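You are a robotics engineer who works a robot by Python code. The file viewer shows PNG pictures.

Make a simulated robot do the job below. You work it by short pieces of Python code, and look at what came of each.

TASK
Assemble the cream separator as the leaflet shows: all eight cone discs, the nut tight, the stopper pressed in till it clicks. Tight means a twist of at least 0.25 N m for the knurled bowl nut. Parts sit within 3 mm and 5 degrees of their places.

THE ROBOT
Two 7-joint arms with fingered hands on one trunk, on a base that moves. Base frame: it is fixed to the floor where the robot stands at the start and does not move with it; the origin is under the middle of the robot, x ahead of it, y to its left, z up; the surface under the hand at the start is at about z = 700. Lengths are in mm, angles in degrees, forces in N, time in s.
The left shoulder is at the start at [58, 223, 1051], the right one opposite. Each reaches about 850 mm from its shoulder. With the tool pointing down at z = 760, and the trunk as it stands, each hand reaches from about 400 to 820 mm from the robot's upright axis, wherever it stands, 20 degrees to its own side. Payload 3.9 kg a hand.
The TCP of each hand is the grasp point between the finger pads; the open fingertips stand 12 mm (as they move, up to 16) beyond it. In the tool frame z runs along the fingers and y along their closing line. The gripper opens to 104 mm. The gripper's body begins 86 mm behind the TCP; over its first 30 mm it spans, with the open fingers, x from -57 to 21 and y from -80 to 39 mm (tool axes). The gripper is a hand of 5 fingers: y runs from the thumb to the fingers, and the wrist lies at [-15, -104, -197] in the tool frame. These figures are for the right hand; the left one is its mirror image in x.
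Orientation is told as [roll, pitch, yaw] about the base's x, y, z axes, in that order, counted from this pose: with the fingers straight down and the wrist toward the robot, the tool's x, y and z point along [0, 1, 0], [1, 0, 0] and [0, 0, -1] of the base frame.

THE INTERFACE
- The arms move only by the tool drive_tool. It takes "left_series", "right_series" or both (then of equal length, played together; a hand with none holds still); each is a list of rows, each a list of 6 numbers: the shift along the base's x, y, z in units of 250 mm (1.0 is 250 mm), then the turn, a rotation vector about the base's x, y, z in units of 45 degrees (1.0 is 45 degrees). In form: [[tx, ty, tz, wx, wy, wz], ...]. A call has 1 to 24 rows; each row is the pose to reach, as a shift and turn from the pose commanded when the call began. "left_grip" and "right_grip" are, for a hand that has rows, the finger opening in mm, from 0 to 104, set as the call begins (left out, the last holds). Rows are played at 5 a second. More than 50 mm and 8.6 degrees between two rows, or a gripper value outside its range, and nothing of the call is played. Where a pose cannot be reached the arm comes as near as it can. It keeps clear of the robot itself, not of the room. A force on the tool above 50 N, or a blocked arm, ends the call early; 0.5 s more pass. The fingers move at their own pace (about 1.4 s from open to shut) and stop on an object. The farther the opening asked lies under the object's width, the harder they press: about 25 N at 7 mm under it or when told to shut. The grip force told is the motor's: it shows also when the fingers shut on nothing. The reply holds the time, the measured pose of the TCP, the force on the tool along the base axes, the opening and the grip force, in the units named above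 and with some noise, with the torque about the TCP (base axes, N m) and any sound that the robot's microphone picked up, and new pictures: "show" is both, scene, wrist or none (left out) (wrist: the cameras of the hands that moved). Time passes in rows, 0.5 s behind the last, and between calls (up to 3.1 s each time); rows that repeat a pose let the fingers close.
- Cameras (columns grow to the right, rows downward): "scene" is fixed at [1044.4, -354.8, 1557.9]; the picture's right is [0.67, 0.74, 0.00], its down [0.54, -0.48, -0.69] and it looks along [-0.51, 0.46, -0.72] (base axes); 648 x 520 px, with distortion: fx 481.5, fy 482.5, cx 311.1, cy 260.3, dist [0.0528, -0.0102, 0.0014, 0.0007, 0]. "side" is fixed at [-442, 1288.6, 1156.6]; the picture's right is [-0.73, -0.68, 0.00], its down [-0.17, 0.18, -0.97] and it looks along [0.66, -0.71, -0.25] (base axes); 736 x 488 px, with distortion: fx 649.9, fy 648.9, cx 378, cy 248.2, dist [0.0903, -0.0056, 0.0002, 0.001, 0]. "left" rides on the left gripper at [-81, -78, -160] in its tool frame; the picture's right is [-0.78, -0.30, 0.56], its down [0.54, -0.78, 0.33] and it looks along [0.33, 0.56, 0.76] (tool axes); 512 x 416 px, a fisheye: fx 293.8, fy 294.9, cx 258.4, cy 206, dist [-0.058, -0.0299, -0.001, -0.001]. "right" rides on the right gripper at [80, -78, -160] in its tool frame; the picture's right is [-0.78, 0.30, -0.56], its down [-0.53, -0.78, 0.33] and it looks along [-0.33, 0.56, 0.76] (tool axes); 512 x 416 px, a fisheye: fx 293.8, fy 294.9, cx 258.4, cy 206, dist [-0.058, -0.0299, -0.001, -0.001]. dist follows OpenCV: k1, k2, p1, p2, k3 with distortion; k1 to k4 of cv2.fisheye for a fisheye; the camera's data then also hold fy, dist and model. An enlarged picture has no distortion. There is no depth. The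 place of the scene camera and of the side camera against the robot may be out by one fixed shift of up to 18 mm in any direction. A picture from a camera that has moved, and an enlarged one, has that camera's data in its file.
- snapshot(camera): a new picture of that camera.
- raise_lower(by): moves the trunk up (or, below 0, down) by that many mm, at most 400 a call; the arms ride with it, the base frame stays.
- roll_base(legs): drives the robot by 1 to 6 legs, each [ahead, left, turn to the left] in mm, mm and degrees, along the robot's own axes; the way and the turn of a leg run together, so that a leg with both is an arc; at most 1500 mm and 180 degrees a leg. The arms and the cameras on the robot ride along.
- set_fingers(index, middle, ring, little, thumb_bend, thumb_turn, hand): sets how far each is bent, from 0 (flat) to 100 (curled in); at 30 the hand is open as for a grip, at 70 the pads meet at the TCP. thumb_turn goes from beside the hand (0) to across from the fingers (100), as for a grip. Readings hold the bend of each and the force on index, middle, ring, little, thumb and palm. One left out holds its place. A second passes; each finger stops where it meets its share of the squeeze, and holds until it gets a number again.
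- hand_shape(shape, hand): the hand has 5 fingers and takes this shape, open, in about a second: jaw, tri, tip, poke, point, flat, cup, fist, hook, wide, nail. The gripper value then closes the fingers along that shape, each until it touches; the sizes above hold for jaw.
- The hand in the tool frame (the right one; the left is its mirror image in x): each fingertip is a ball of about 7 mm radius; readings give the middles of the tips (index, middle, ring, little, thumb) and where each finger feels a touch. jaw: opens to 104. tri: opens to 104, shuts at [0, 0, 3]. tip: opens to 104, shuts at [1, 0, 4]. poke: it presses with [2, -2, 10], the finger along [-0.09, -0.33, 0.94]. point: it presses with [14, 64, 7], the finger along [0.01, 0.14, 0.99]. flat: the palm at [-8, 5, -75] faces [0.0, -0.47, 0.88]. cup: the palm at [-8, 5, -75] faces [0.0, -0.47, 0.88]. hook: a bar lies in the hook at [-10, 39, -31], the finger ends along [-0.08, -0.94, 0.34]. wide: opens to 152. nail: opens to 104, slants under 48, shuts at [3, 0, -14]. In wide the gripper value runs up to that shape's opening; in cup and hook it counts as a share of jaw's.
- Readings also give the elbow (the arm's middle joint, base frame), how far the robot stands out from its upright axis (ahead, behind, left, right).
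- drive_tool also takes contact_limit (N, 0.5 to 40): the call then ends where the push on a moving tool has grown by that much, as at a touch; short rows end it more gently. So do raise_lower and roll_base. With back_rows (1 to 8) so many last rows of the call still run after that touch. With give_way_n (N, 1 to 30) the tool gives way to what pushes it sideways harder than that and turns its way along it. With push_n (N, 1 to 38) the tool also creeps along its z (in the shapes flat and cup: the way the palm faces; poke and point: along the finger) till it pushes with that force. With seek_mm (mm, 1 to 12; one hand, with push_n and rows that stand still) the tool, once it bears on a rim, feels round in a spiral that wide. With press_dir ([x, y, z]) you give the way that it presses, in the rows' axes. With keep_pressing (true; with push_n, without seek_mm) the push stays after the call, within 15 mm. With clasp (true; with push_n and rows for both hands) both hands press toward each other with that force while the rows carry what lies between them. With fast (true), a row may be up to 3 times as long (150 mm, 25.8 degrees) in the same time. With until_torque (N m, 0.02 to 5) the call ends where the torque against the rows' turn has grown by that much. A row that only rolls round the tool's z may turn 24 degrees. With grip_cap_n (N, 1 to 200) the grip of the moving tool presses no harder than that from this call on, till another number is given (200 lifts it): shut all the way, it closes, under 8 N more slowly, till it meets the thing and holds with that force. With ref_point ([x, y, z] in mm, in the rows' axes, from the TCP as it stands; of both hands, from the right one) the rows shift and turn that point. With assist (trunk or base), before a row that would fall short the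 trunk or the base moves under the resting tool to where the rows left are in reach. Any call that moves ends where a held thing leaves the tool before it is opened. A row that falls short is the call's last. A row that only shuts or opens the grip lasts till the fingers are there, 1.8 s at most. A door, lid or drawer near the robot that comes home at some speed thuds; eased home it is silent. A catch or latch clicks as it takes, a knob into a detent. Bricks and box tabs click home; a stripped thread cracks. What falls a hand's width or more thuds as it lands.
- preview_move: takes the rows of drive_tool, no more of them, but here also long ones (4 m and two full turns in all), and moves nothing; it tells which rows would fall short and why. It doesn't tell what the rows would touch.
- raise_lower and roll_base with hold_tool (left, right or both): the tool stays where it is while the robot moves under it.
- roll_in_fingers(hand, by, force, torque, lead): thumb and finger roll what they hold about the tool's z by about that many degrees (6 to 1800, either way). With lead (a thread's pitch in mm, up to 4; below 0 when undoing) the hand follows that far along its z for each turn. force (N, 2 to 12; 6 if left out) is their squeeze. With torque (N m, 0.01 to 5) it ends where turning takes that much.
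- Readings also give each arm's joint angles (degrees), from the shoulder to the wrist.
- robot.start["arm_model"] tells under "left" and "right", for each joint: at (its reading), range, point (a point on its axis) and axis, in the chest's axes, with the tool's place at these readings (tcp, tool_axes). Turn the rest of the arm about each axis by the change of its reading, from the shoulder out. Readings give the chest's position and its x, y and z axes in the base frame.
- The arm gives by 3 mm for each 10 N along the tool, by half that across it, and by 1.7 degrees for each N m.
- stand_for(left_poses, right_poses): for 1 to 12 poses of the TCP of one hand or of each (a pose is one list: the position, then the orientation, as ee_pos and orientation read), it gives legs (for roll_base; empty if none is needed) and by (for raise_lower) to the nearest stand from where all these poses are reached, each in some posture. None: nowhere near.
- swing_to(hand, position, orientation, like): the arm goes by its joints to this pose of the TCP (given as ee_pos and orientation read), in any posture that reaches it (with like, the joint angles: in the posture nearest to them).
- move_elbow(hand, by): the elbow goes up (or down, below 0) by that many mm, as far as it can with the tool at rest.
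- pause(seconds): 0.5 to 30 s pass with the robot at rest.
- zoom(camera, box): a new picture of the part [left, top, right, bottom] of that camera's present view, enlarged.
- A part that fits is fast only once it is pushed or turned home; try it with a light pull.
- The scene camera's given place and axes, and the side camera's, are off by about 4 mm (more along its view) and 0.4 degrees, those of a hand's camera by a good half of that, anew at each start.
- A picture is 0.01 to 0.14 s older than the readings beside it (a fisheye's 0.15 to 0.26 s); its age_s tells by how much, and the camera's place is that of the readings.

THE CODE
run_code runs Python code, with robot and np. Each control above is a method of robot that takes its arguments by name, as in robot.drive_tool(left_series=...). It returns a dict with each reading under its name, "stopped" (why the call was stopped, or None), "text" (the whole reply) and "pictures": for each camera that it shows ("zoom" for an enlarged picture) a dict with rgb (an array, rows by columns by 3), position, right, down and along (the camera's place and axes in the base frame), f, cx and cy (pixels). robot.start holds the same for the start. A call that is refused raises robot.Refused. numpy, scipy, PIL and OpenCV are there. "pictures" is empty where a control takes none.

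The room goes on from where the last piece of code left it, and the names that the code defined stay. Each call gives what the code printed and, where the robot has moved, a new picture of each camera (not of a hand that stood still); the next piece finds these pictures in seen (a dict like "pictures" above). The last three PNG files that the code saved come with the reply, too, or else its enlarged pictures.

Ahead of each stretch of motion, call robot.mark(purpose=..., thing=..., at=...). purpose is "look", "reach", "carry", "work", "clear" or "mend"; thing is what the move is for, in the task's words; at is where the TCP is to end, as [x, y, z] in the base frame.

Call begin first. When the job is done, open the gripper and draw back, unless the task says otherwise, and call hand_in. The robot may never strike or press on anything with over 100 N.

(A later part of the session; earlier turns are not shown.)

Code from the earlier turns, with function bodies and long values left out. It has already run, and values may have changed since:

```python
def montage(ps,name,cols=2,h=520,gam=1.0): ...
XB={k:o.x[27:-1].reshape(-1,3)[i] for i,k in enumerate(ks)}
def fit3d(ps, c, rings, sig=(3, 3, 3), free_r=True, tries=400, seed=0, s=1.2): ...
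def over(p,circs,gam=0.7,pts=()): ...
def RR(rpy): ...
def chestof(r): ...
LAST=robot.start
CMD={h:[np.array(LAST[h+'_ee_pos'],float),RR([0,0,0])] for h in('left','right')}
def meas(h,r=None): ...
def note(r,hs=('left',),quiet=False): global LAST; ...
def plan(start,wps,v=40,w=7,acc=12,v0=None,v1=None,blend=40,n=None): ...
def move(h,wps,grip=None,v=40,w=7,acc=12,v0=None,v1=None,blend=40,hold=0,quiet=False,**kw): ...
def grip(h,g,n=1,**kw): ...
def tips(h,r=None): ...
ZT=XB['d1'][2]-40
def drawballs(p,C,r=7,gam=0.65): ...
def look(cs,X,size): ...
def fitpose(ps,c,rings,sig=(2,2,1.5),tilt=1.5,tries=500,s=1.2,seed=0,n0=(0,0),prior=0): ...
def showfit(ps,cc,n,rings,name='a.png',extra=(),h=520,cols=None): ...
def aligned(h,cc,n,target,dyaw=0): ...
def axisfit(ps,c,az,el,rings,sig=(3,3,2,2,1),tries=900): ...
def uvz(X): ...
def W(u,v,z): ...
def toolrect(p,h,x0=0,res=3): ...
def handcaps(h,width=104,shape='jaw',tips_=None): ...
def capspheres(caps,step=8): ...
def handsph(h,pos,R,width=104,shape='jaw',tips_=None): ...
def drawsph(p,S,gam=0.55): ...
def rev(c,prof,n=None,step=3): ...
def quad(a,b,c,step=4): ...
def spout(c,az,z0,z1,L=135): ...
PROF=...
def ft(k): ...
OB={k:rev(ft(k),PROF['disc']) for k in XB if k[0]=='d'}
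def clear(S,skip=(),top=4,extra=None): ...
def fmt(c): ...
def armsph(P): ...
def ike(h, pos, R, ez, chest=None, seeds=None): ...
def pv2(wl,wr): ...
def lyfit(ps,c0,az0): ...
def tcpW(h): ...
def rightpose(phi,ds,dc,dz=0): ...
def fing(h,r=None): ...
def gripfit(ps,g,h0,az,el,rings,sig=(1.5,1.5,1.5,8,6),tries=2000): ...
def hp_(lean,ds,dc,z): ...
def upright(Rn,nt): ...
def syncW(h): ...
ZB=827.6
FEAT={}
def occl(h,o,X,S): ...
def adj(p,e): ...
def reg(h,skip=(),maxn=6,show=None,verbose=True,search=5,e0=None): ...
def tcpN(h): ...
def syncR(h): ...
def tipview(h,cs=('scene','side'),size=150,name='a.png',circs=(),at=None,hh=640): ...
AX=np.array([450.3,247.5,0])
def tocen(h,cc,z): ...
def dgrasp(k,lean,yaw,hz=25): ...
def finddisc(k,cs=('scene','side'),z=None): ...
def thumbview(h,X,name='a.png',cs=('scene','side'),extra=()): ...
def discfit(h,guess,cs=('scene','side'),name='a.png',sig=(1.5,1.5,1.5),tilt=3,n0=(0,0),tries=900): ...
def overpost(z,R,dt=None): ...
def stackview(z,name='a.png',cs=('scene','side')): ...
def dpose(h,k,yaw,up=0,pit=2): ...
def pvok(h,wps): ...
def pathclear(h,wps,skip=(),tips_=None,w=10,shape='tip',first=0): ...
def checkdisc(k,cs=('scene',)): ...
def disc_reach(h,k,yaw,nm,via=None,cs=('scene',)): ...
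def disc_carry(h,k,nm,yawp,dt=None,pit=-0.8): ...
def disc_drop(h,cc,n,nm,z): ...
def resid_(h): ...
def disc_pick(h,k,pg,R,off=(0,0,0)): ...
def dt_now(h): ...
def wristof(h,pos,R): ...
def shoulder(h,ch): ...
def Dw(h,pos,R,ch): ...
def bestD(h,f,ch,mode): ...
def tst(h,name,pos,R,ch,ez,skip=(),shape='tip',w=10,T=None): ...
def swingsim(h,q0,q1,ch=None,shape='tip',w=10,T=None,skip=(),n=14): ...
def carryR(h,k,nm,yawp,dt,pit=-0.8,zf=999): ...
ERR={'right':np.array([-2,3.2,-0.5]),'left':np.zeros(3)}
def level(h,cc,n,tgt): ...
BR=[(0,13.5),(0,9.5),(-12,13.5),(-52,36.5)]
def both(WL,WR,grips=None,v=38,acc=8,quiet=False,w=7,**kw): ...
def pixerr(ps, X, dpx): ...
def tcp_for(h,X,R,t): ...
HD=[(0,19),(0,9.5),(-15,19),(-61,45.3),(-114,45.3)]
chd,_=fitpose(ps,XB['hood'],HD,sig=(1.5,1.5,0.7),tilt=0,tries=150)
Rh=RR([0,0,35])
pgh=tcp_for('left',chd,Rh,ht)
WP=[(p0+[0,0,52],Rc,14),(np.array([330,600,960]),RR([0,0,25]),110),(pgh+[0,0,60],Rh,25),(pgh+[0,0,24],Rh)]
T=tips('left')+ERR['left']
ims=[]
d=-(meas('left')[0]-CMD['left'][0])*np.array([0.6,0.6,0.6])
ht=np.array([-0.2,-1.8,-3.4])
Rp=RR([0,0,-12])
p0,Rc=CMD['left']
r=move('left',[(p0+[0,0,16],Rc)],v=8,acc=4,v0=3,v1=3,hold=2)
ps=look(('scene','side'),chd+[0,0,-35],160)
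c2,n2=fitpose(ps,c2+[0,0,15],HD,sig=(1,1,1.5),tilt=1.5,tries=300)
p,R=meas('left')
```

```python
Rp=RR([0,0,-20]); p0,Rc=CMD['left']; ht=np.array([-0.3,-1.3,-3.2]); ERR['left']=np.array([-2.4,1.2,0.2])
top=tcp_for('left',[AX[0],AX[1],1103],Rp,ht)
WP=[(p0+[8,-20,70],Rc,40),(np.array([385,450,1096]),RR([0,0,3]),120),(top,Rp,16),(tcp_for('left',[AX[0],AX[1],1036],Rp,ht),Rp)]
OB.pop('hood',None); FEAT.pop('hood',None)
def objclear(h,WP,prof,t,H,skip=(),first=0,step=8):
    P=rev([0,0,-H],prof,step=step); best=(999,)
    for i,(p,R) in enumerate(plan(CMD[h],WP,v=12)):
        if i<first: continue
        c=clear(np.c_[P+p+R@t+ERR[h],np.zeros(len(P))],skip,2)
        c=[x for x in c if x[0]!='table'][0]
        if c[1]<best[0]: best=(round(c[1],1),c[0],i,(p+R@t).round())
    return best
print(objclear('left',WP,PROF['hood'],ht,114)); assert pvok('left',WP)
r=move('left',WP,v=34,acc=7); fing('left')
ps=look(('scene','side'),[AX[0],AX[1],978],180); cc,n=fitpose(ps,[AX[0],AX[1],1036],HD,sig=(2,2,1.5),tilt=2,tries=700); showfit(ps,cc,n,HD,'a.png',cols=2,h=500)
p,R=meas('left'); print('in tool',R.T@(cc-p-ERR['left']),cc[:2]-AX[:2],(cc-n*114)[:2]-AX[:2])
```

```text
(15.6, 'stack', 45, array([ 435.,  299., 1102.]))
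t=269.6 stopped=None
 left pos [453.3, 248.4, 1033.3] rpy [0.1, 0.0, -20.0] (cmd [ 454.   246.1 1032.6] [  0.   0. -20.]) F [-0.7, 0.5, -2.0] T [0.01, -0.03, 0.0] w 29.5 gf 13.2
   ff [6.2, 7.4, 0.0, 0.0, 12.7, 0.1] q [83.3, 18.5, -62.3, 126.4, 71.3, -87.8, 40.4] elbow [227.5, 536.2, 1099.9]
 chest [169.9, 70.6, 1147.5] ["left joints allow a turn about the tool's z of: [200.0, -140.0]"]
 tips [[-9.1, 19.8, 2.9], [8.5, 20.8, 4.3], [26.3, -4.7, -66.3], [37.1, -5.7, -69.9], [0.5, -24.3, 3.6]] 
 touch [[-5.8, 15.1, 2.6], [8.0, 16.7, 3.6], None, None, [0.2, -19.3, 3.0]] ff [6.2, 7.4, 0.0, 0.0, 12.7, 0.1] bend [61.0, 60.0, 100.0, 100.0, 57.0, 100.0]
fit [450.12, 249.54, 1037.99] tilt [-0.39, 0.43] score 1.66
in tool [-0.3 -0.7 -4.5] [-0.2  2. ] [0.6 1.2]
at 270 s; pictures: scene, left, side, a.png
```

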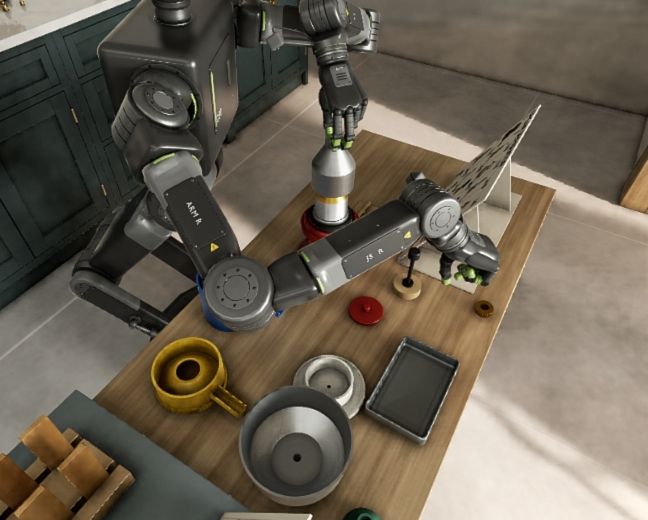

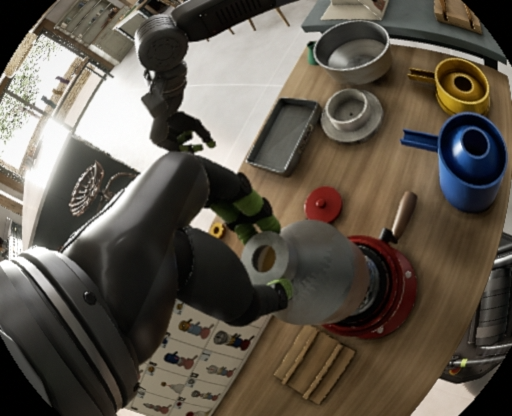

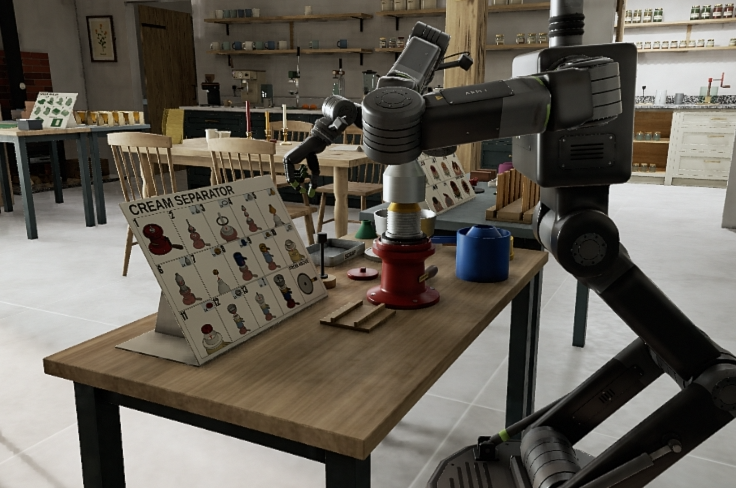

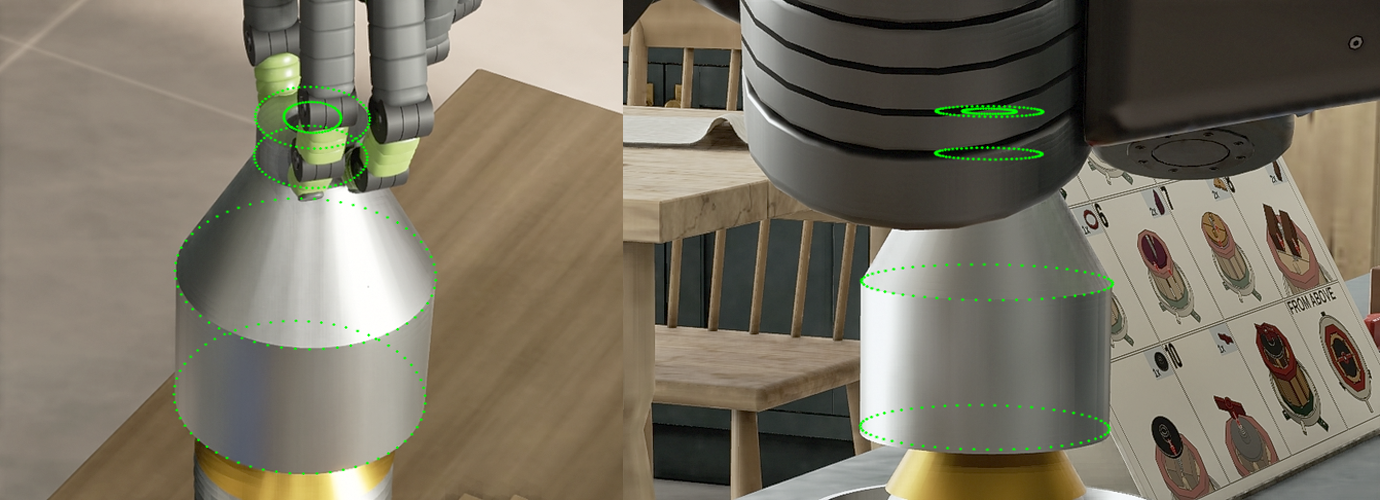

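```python
dxy=np.array([0.1,-1.7,0]); p0=CMD['left'][0]
r=move('left',[(p0+dxy+[0,0,-10],None,3),(p0+dxy+[0,0,956.8-cc[2]],None)],v=5,acc=3,v0=4,v1=2,contact_limit=4); fing('left')
zt=meas('left')[0][2]+4
ps=look(('scene','side'),[AX[0],AX[1],zt-55],180); c2,n2=fitpose(ps,[AX[0],AX[1],zt],HD,sig=(1,1,1.5),tilt=0.7,tries=400,prior=0.02); showfit(ps,c2,n2,HD,'a.png',cols=2,h=500)
```

```text
t=273.8 stopped=stopped in row 17 (left hand): the force on the tool changed by as much as was asked; the commanded pose now lies on the row's line, as far along as the tool got
 left pos [453.6, 245.9, 956.2] rpy [0.0, 0.0, -20.0] (cmd [453.6 245.9 956.2] [  0.   0. -20.]) F [0.4, -1.7, -1.2] T [-0.06, -0.01, -0.04] w 30.0 gf 13.7
   ff [6.7, 8.0, 0.0, 0.0, 12.3, 0.0] q [74.4, 21.3, -70.9, 128.6, 59.2, -81.5, 39.1] elbow [206.4, 535.3, 1054.7]
 chest [170.4, 70.6, 1149.9] ["left joints allow a turn about the tool's z of: [210.0, -120.0]", "stopped in row 17 (left hand): the force on the tool changed by as much as was asked; the commanded pose now lies on the row's line, as far along as the tool got"]
 tips [[-8.2, 19.9, 4.5], [9.0, 20.8, 2.3], [26.3, -4.7, -66.3], [37.1, -5.7, -69.9], [-0.6, -24.1, 2.9]] 
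 touch [[-5.7, 15.6, 4.3], [8.4, 15.9, 3.3], None, None, [-1.0, -18.8, 3.1]] ff [6.7, 8.0, 0.0, 0.0, 12.3, 0.0] bend [61.0, 60.0, 100.0, 100.0, 57.0, 100.0]
fit [450.22, 249.19, 959.19] tilt [-0.03, 0.38] score 1.80
at 274 s; pictures: scene, left, side, a.png
```

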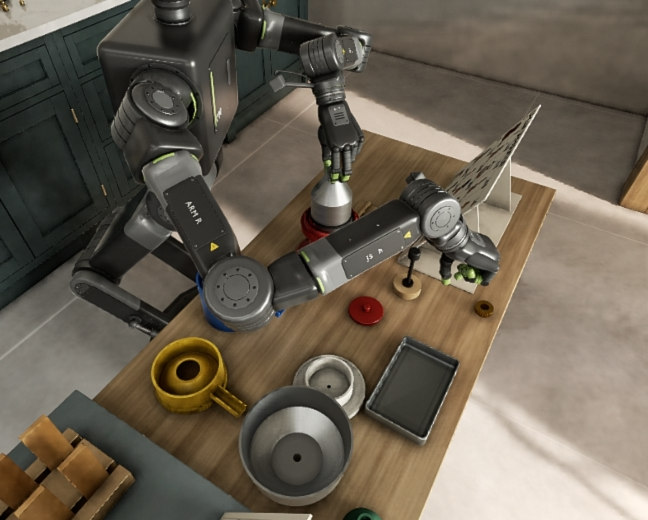

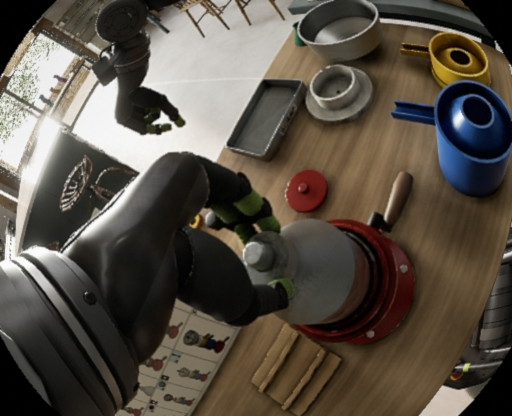

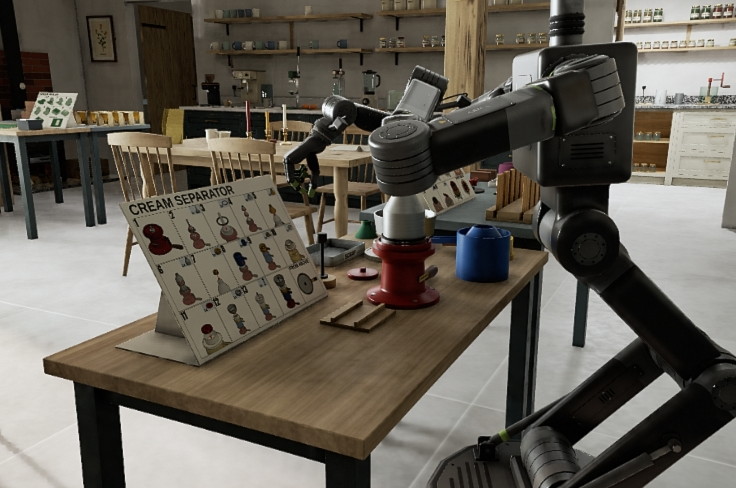

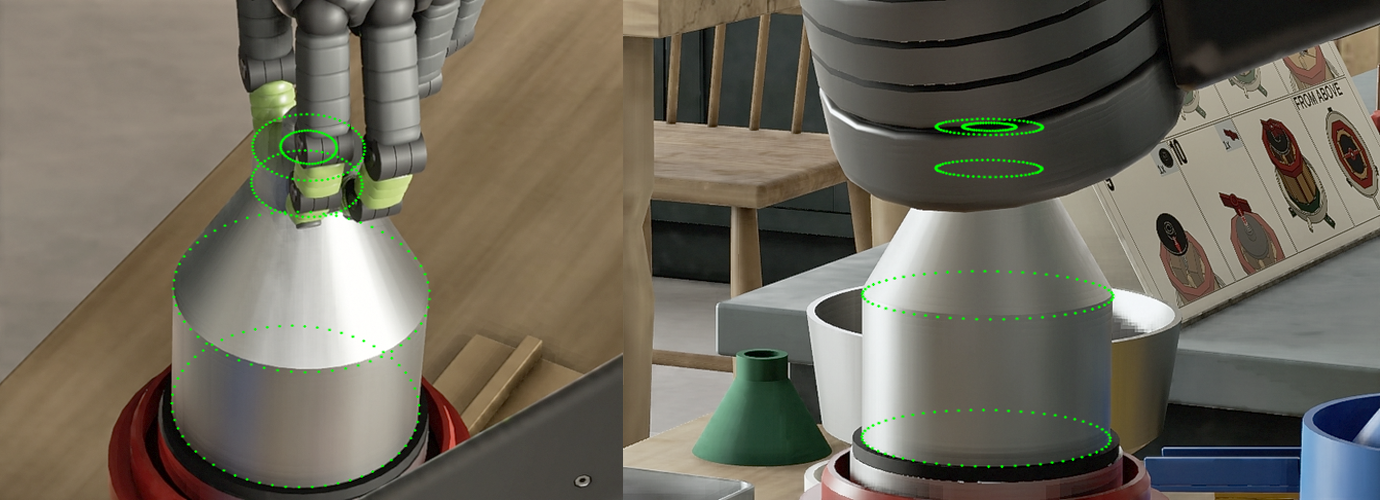

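```python
OB['stack']=rev([AX[0],AX[1],844.9],[(50,-17),(50,0),(45.3,0),(45.3,53),(19,99),(19,114),(9,114),(9,127.7),(0,127.7)])
ERR['right']=np.array([-3,3.5,-0.3]); CH=chestof(LAST)
NT=[(0,19),(0,9.5),(-14,19)]
ps=look(('scene','right'),XB['nut']-[0,0,7],70); f=fit3d(ps[:1],XB['nut'],NT,sig=(1.5,1.5,0),free_r=False,tries=100); print(f[0]-XB['nut'],f[2]); cn=f[0]
montage([over(p,[(cn,19),(cn,9.5)],1) for p in ps],'a.png',h=500,cols=2)
for y in (60,66,72,78):
    Rn=RR([0,0,y]); pgn=tcp_for('right',[cn[0],cn[1],ZT+10.5],Rn,np.array([1,-1.5,4]))
    tst('right','nut %d'%y,pgn,Rn,CH,1000,['nut'],w=56); print('     pv',pvok('right',[(pgn+[0,-30,90],Rn),(pgn,Rn)]))
```

```text
[ 0.  -0.1  0. ] 2.95
  nut 60 right err 0.0 [64, 20, -73, 43, 63, -38, 6] elbow [ 620.   40. 1000.] | arm leaflet:86 stopper:95 | hand table:4 leaflet:11
     pv True
  nut 66 right err 0.0 [64, 19, -71, 40, 71, -38, -8] elbow [ 618.   44. 1000.] | arm leaflet:94 stopper:103 | hand table:4 leaflet:24
     pv True
  nut 72 right err 0.0 [64, 18, -68, 36, 78, -40, -23] elbow [ 615.   51. 1000.] | arm leaflet:102 stopper:111 | hand table:4 leaflet:36
     pv True
  nut 78 right err 0.0 [64, 16, -62, 30, 82, -43, -37] elbow [ 609.   63. 1000.] | arm leaflet:110 stopper:117 | hand table:4 leaflet:46
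     pv True
at 274 s; pictures: scene, side, a.png
```

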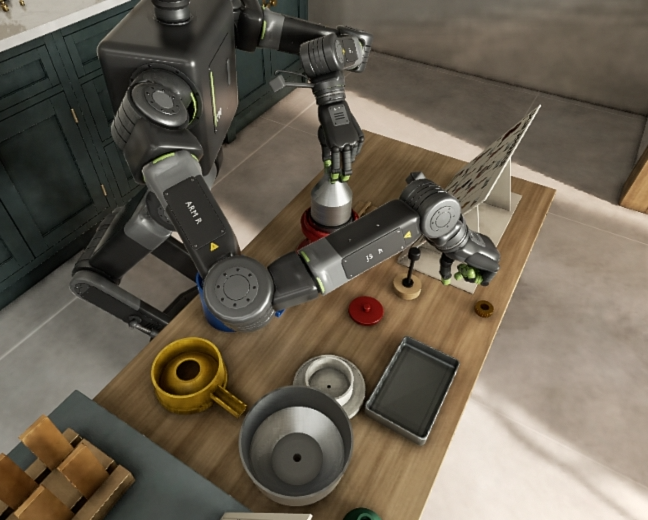

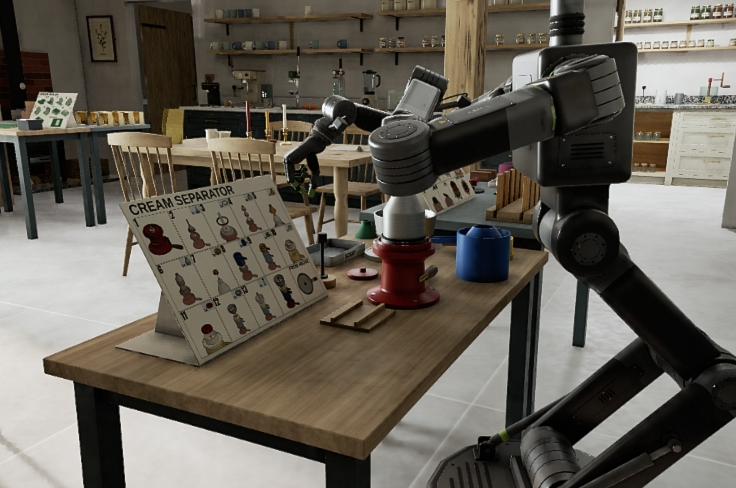

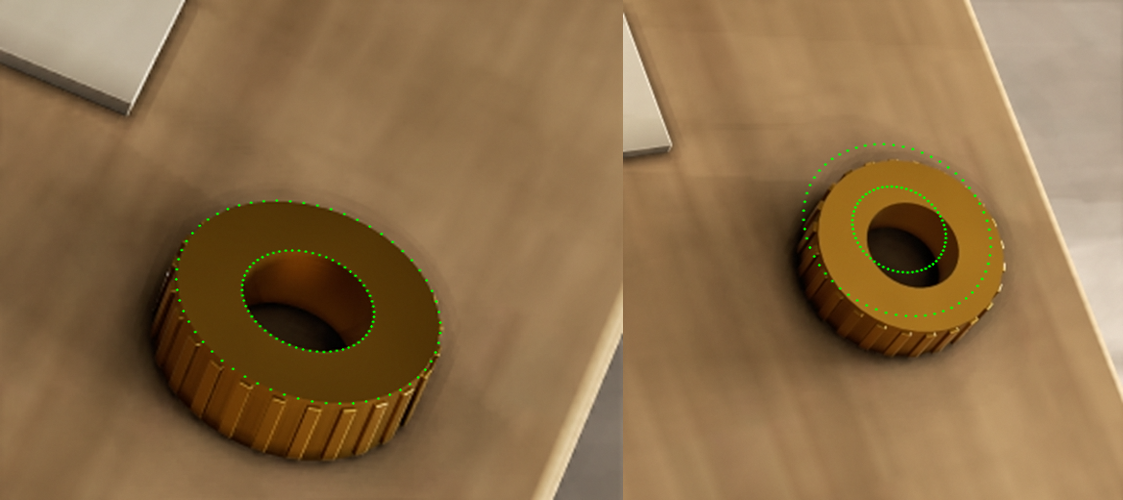

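```python
pl,Rl=CMD['left']; pr,Rr=CMD['right']
Rn=RR([0,0,70]); pgn=tcp_for('right',[cn[0],cn[1],ZT+10.5],Rn,np.array([1,-1.5,4]))
WL=[(pl+[0,0,48],Rl,16),(np.array([385,480,1075]),RR([0,0,-20]))]
WR=[(pgn+[0,-12,85],Rn,40),(pgn+[0,0,20],Rn)]
print(pathclear('left',WL,[],None,w=60,shape='tri',first=3),pathclear('right',WR,['nut'],None,w=56)); pv2(WL,WR)
robot.mark(purpose='clear',thing='hood',at=[385.,480.,1075.])
r=grip('left',60,1,quiet=True); print(r['left_grip_width'],r['left_finger forces'])
robot.mark(purpose='reach',thing='knurled bowl nut',at=[float(x) for x in pgn])
r=note(robot.hand_shape(shape='tip',hand='right'),quiet=True)
r=both(WL,WR,{'right':56},v=32); fing('right')
T=tips('right')+ERR['right']; ims=[]
for p in look(('scene',),cn+[0,0,8],110): ims.append(drawballs({**p,'rgb':over(p,[(cn,19)],1)},[T[0],T[4]+Rn@[0,-2.6,0]],7.8,0.55))
T=tips('right')
for p in look(('right',),cn+[0,0,8],110): ims.append(drawballs({**p,'rgb':over(p,[(cn-ERR['right'],19)],1)},[T[0],T[4]+Rn@[0,-2.6,0]],7.8,0.55))
montage(ims,'a.png',h=560,cols=2)
```

```text
(32.5, 'stack', 3) (24.0, 'table', 15)
every row is in reach
left fingertips at the last pose, as now bent (base frame): [[400.0, 466.0, 1070.0], [407.0, 481.0, 1071.0], [389.0, 505.0, 1140.0], [392.0, 517.0, 1144.0], [362.0, 487.0, 1071.0]]
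right fingertips at the last pose, as now bent (base frame): [[798.0, 386.0, 741.0], [809.0, 373.0, 781.0], [822.0, 368.0, 790.0], [832.0, 365.0, 797.0], [791.0, 367.0, 732.0]]
60.2 [0.0, 0.0, 0.0, 0.1, 0.1, 0.1]
t=280.2 stopped=None
 left pos [383.7, 480.5, 1073.5] rpy [0.0, -0.1, -20.0] (cmd [ 385.  480. 1075.] [  0.   0. -20.]) F [1.4, -0.5, 0.2] T [0.0, 0.0, 0.01] w 60.2 gf 0.1
   ff [0.0, 0.0, 0.1, 0.0, 0.0, 0.0] q [78.4, 51.6, -46.0, 113.9, 95.4, -86.1, -1.2] elbow [46.8, 588.3, 1104.6]
 right pos [802.0, 388.2, 734.8] rpy [0.0, 0.4, 70.0] (cmd [804.  388.9 735.1] [ 0.  0. 70.]) F [-1.1, 0.6, -0.3] T [0.0, 0.02, -0.03] w 55.8 gf 0.1
   ff [0.0, 0.1, 0.1, 0.0, 0.0, 0.1] q [60.1, 18.6, -52.0, 42.9, 60.7, -47.2, -16.9] elbow [607.6, 43.4, 986.3]
 chest [168.5, 72.5, 1149.5] ["left joints allow a turn about the tool's z of: [160.0, -190.0]", "right joints allow a turn about the tool's z of: [80.0, -20.0]"]
 tips [[-0.3, 36.1, 4.1], [-9.5, -3.5, -46.8], [-24.9, -6.7, -55.1], [-36.1, -8.4, -61.9], [-0.3, -36.3, 3.1]] 
 touch None ff [0.0, 0.1, 0.1, 0.0, 0.0, 0.1] bend [48.0, 93.0, 95.0, 96.0, 49.0, 100.0]
at 280 s; pictures: scene, right, left, side, a.png
```

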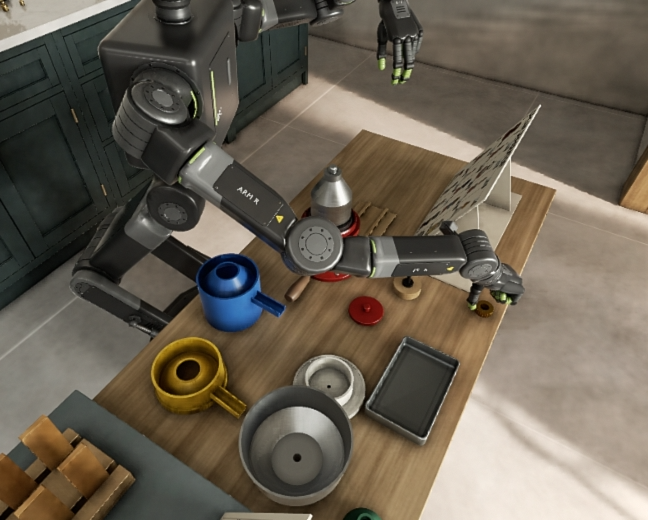

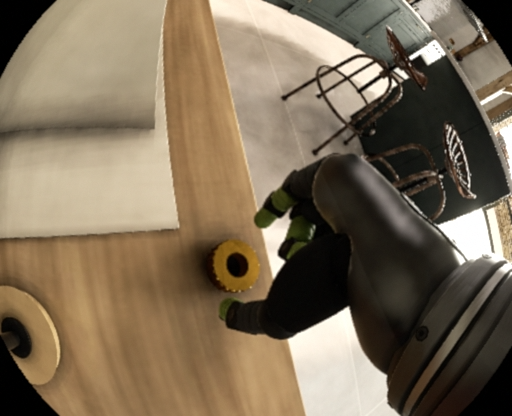

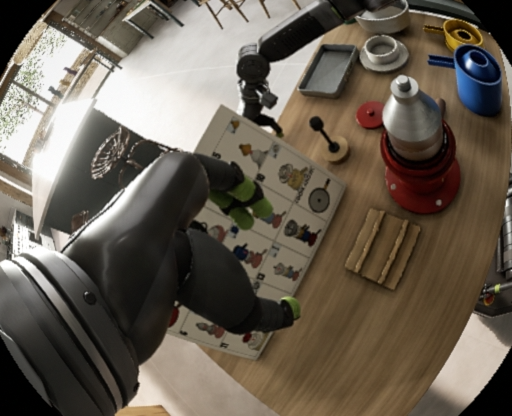

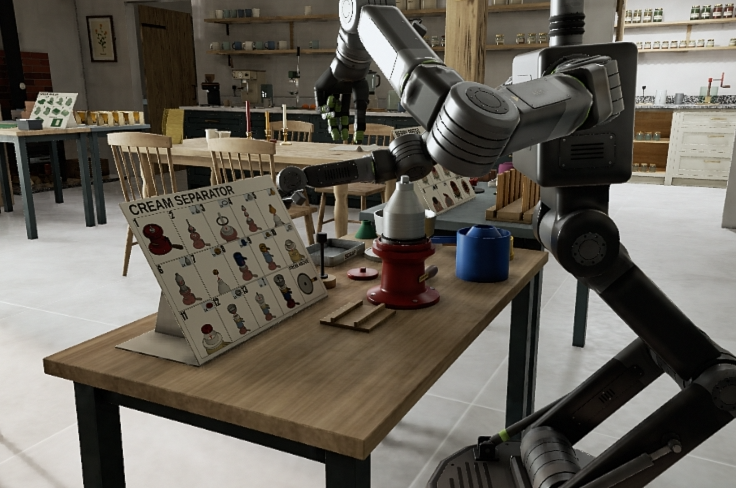

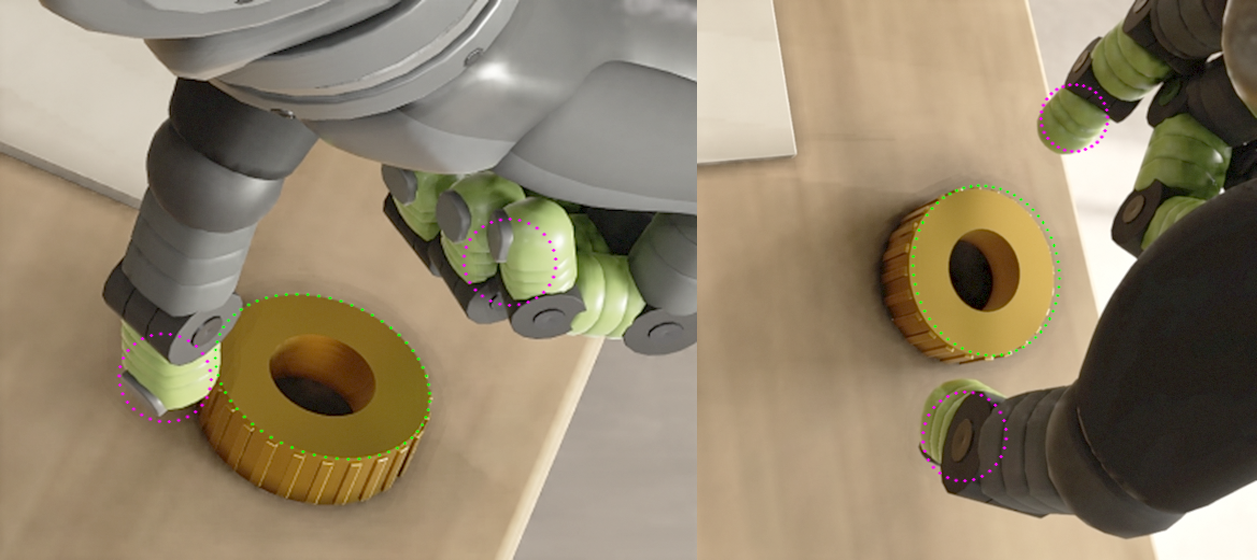

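```python
p0=CMD['right'][0]
r=move('right',[(p0+[0.3,0,-20.3],Rn)],v=5,acc=3,v0=4,v1=2,contact_limit=3)
r=grip('right',0,6,grip_cap_n=6); fing('right')
ps=look(('scene','right'),cn-[0,0,5],80); montage([over(p,[(cn-(ERR['right'] if i else 0),19)],1) for i,p in enumerate(ps)],'a.png',h=560,cols=2)
```

```text
t=281.8 stopped=None
 right pos [802.9, 388.3, 715.4] rpy [0.0, 0.2, 70.0] (cmd [804.3 388.9 714.8] [ 0.  0. 70.]) F [-0.6, -0.2, 0.5] T [-0.01, -0.02, 0.01] w 55.8 gf 0.1
   ff [0.0, 0.0, 0.0, 0.1, 0.1, 0.0] q [59.7, 16.3, -51.3, 37.4, 62.1, -44.5, -21.1] elbow [602.9, 51.6, 982.2]
 chest [168.5, 72.6, 1149.5] ["right joints allow a turn about the tool's z of: [80.0, -10.0]"]
t=284.3 stopped=None
 right pos [803.0, 388.4, 715.4] rpy [-0.1, 0.4, 69.9] (cmd [804.3 388.9 714.8] [ 0.  0. 70.]) F [0.3, -0.6, 0.0] T [-0.02, 0.01, -0.02] w 33.3 gf 6.0
   ff [5.9, 0.0, 0.0, 0.1, 5.8, 0.1] q [59.7, 16.3, -51.3, 37.4, 62.1, -44.5, -21.1] elbow [602.9, 51.6, 982.2]
 chest [168.6, 72.6, 1149.5] ["right joints allow a turn about the tool's z of: [80.0, -10.0]"]
 tips [[-0.6, 21.8, 3.7], [-9.0, -3.3, -57.5], [-25.2, -6.1, -64.2], [-37.0, -6.2, -69.7], [0.1, -25.3, 2.8]] 
 touch [[-1.0, 18.6, 4.2], None, None, None, [1.3, -19.5, 3.0]] ff [5.9, 0.0, 0.0, 0.1, 5.8, 0.1] bend [58.0, 100.0, 100.0, 100.0, 57.0, 100.0]
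at 284 s; pictures: scene, right, side, a.png
```

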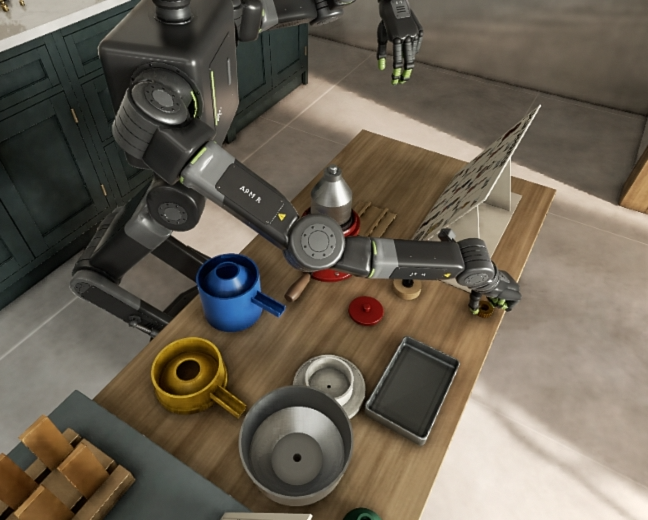

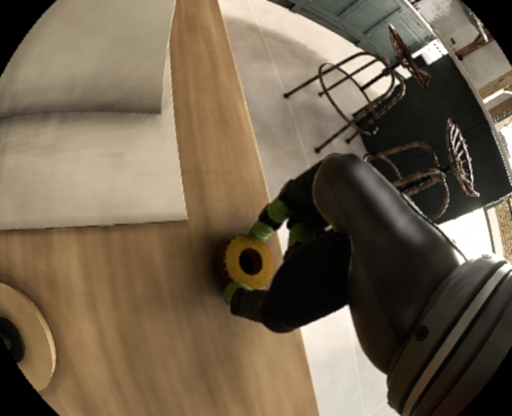

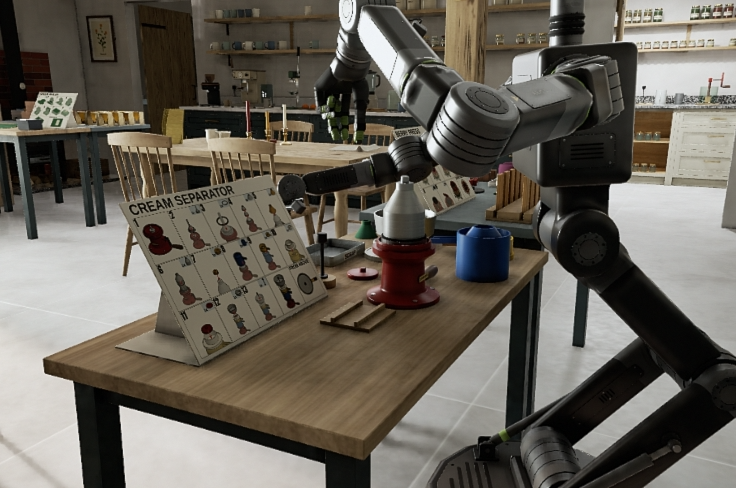

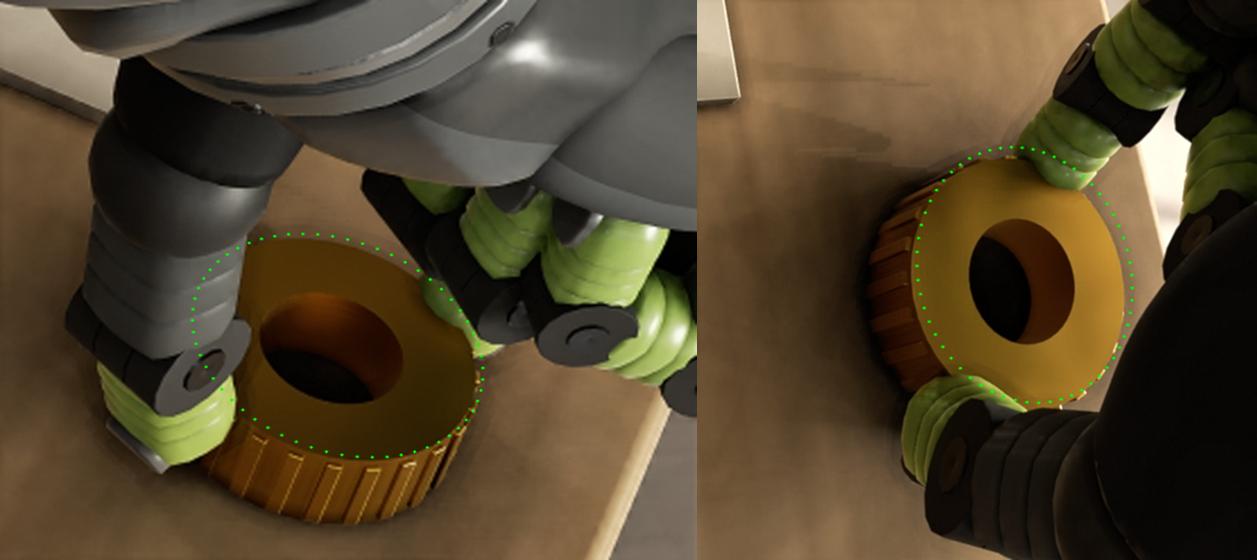

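```python
f0=fitpose(look(('right',),cn-[0,0,5],80),cn-ERR['right'],NT,sig=(1,1,0),tilt=0,tries=60)[0]; p,R=meas('right'); print('before',R.T@(f0-tcpN('right')[0]))
robot.mark(purpose='carry',thing='knurled bowl nut',at=[float(AX[0]),float(AX[1]),985.])
p0=CMD['right'][0]
r=move('right',[(p0+[0,-2,18],Rn)],v=7,acc=4,v0=3,v1=3); fing('right')
ps=look(('scene',),cn+[0,0,12],80); cc,n=fitpose(ps,cn+[0,-2,18],NT,sig=(1,1,1),tilt=3,tries=400); 
pr_=look(('right',),cc,80); c3,n3=fitpose(pr_,cc-ERR['right'],NT,sig=(1,1,1),tilt=3,tries=400)
montage([over(ps[0],[(cc,19,n),(cc,9.5,n)],1) if False else ps[0]['rgb'],pr_[0]['rgb']],'a.png',h=560,cols=2)
```

```text
fit [801.58, 386.27, 714.72] tilt [0.0, 0.0] score 2.92
before [ 1.8 -4.1 -0.4]
t=285.5 stopped=None
 right pos [803.1, 387.0, 732.4] rpy [-0.1, 0.4, 69.9] (cmd [804.3 386.9 732.8] [ 0.  0. 70.]) F [-0.8, -0.6, -1.3] T [0.01, 0.0, -0.03] w 33.3 gf 6.0
   ff [5.8, 0.0, 0.0, 0.0, 5.7, 0.1] q [59.8, 18.4, -51.5, 42.4, 60.6, -47.0, -17.6] elbow [605.4, 42.5, 983.7]
 chest [168.6, 72.6, 1149.5] ["right joints allow a turn about the tool's z of: [80.0, -20.0]"]
 tips [[-0.6, 21.8, 3.7], [-8.9, -1.9, -59.8], [-25.5, -3.2, -65.3], [-37.0, -6.2, -69.7], [0.1, -25.3, 2.8]] 
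 touch [[-0.6, 17.4, 3.9], None, None, None, [1.1, -19.1, 3.1]] ff [5.8, 0.0, 0.0, 0.0, 5.7, 0.1] bend [58.0, 100.0, 100.0, 100.0, 57.0, 100.0]
fit [798.66, 390.05, 730.14] tilt [-0.01, 0.52] score 2.61
fit [802.71, 384.51, 728.59] tilt [0.28, 0.24] score 3.16
at 285 s; pictures: scene, right, side, a.png
```

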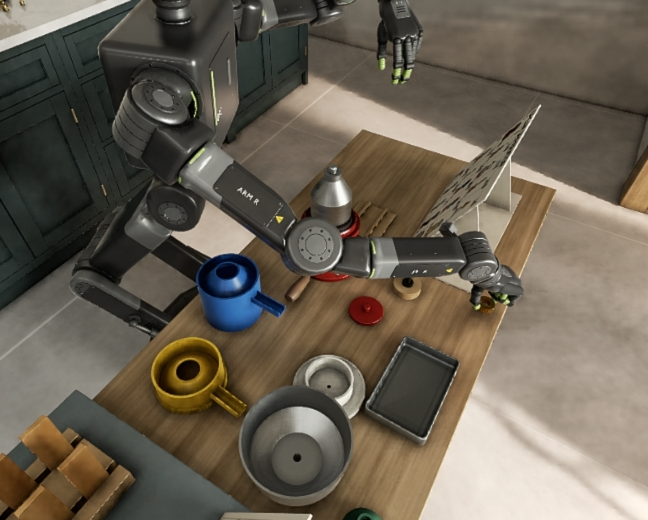

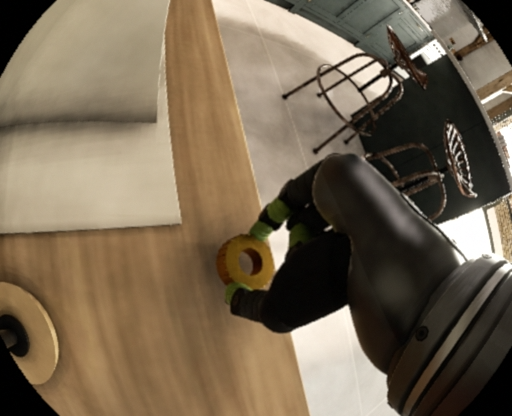

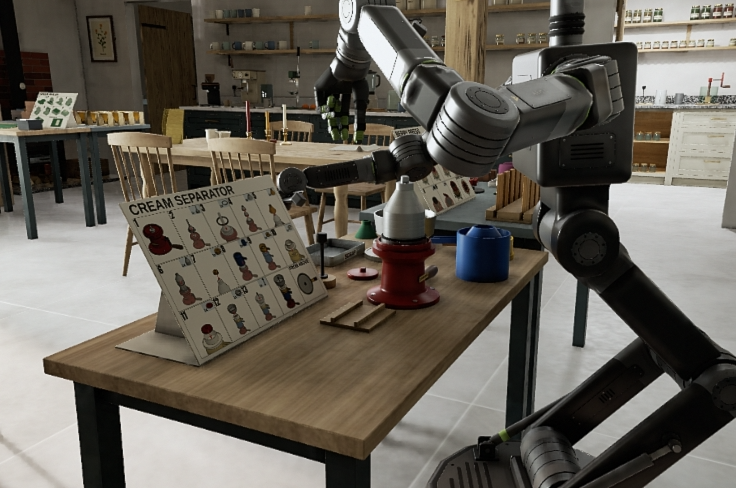

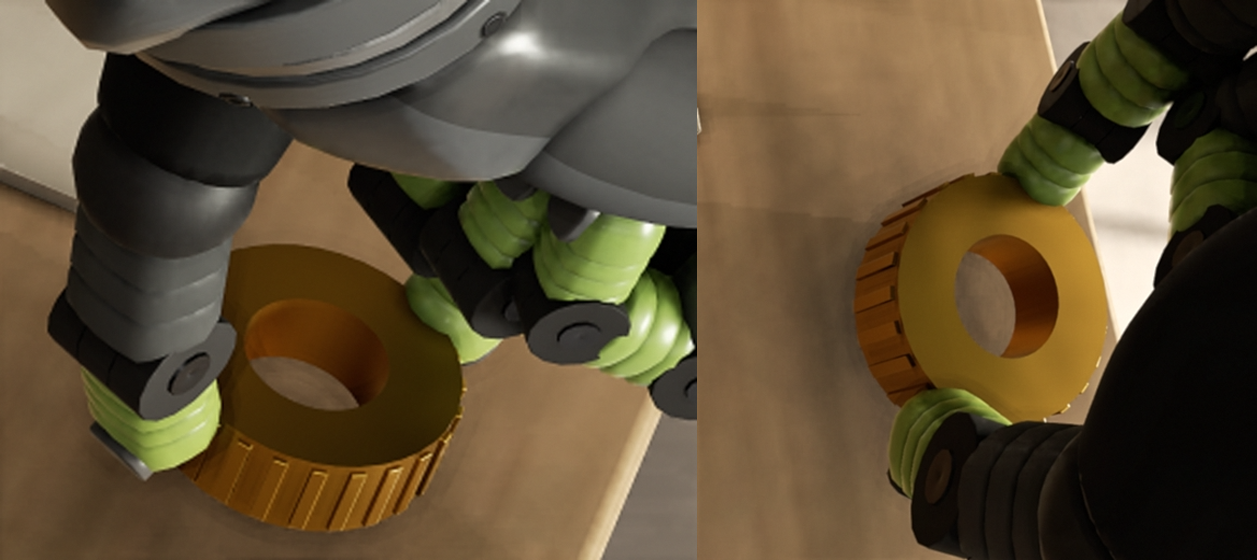

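```python
nt=np.array([0.3,-1.5,1.3]); Rp=RR([0,0,108]); p0,Rc=CMD['right']
OB.pop('nut',None); FEAT.pop('nut',None)
WP=[(p0+[0,-22,80],Rc,45),(np.array([690,275,1005]),RR([0,0,85]),110),(tcp_for('right',[AX[0]+4,AX[1],1010],Rp,nt),Rp,14),(tcp_for('right',[AX[0],AX[1],994],Rp,nt),Rp)]
print(pathclear('right',WP,[],None,w=34),objclear('right',WP,PROF['nut'],nt,14,step=4)); assert pvok('right',WP)
r=move('right',WP,v=34,acc=7); fing('right')
ps=look(('side','scene','left'),[AX[0],AX[1],978],80)
montage([over(p,[([AX[0],AX[1],994],19),([AX[0],AX[1],972.6],7),([AX[0],AX[1],959],19)],1) for p in ps],'a.png',h=460,cols=3)
```

```text
(15.8, 'stack', 37) (12.4, 'stack', 46, array([453., 244., 994.]))
t=290.2 stopped=None
 right pos [452.6, 245.2, 995.7] rpy [-0.3, 0.2, 108.0] (cmd [453.1 245.5 995.6] [  0.   0. 108.]) F [-0.2, -0.7, -0.8] T [-0.02, 0.01, -0.02] w 33.3 gf 5.9
   ff [5.5, 0.0, 0.0, 0.0, 5.5, 0.1] q [66.8, 39.3, -49.5, 136.5, 77.6, -86.1, 20.3] elbow [656.8, -57.2, 1043.6]
 chest [167.8, 71.3, 1149.6] ["right joints allow a turn about the tool's z of: [30.0, -210.0]"]
 tips [[-0.6, 21.8, 3.7], [-8.9, -1.9, -59.8], [-25.5, -3.2, -65.3], [-37.0, -6.2, -69.7], [0.1, -25.3, 2.8]] 
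 touch [[-0.3, 18.0, 4.9], None, None, None, [0.4, -18.5, 3.4]] ff [5.5, 0.0, 0.0, 0.0, 5.5, 0.1] bend [58.0, 100.0, 100.0, 100.0, 57.0, 100.0]
at 290 s; pictures: scene, right, side, a.png
```

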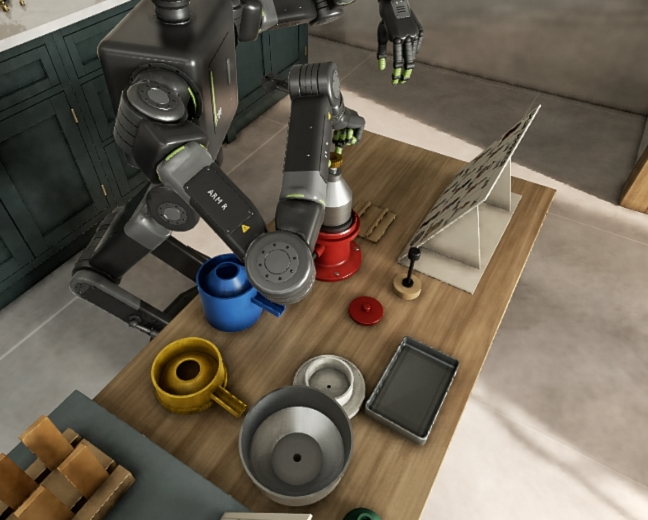

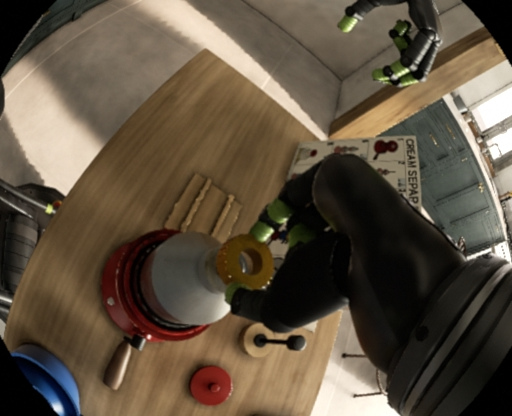

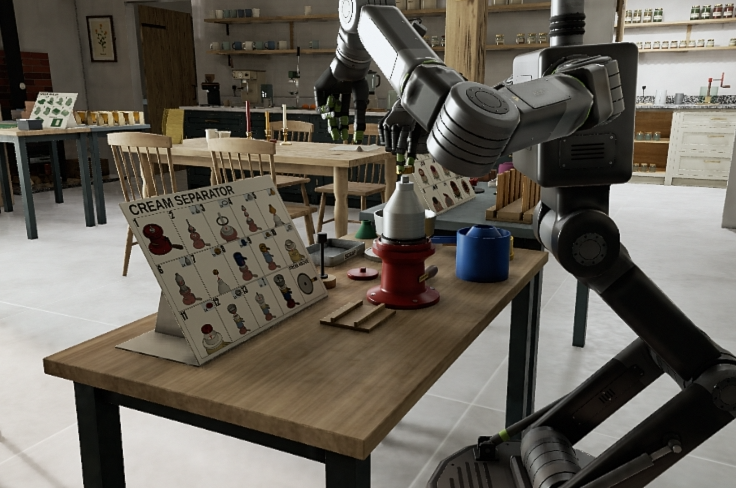

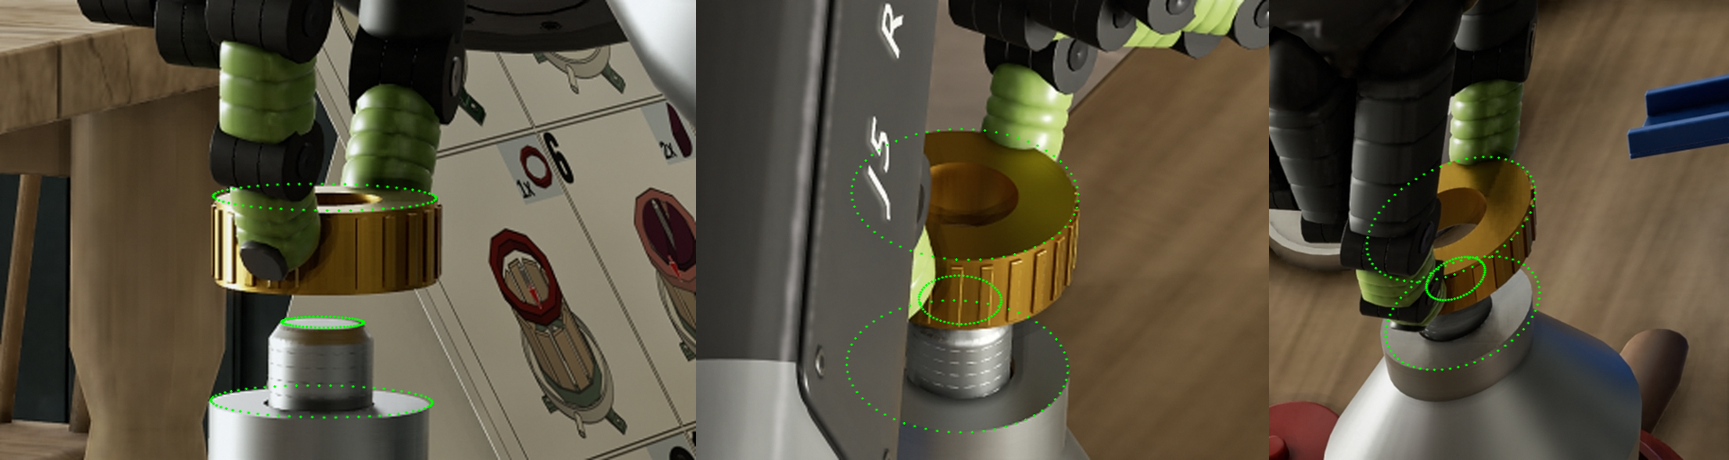

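```python
p0=CMD['right'][0]
r=move('right',[(p0+[0.35,0.35,-4],None,1),(p0+[0.35,0.35,-22],None)],v=3,acc=3,v0=3,v1=2,contact_limit=3); fing('right')
def nutview(name='a.png',z=None):
    ps=look(('side','scene','right'),[AX[0],AX[1],968],80)
    zz=z or 972.9
    montage([over(p,[([AX[0],AX[1],zz],19),([AX[0],AX[1],972.6],7)],1) if i<2 else p['rgb'] for i,p in enumerate(ps)],name,h=440,cols=3); return ps
ps=nutview()
c,_=fitpose(ps[:2],[AX[0],AX[1],meas('right')[0][2]-2],[(0,19),(-14,19.5)],sig=(0.5,0.5,1.5),tilt=1,tries=200)
```

```text
t=292.1 stopped=stopped in row 7 (right hand): the force on the tool changed by as much as was asked; the commanded pose now lies on the row's line, as far along as the tool got
 right pos [452.5, 245.8, 983.9] rpy [-0.2, 0.2, 108.0] (cmd [452.5 245.8 983.9] [ -0.2   0.2 108. ]) F [-1.7, -0.5, -0.6] T [0.02, 0.0, 0.04] w 33.4 gf 5.8
   ff [6.0, 0.0, 0.0, 0.1, 5.7, 0.1] q [65.0, 39.9, -50.3, 136.6, 75.8, -85.0, 19.3] elbow [655.0, -61.9, 1033.3]
 chest [167.5, 71.2, 1149.5] ["right joints allow a turn about the tool's z of: [30.0, -210.0]", "stopped in row 7 (right hand): the force on the tool changed by as much as was asked; the commanded pose now lies on the row's line, as far along as the tool got"]
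 tips [[-0.6, 21.8, 3.7], [-8.9, -1.9, -59.8], [-25.5, -3.2, -65.3], [-37.0, -6.2, -69.7], [1.1, -24.4, 3.1]] 
 touch [[-0.2, 17.4, 4.4], None, None, None, [0.6, -18.6, 4.1]] ff [6.0, 0.0, 0.0, 0.1, 5.7, 0.1] bend [58.0, 100.0, 100.0, 100.0, 56.0, 100.0]
fit [450.61, 247.28, 982.54] tilt [0.06, -0.26] score 2.30
at 292 s; pictures: scene, right, side, a.png
```

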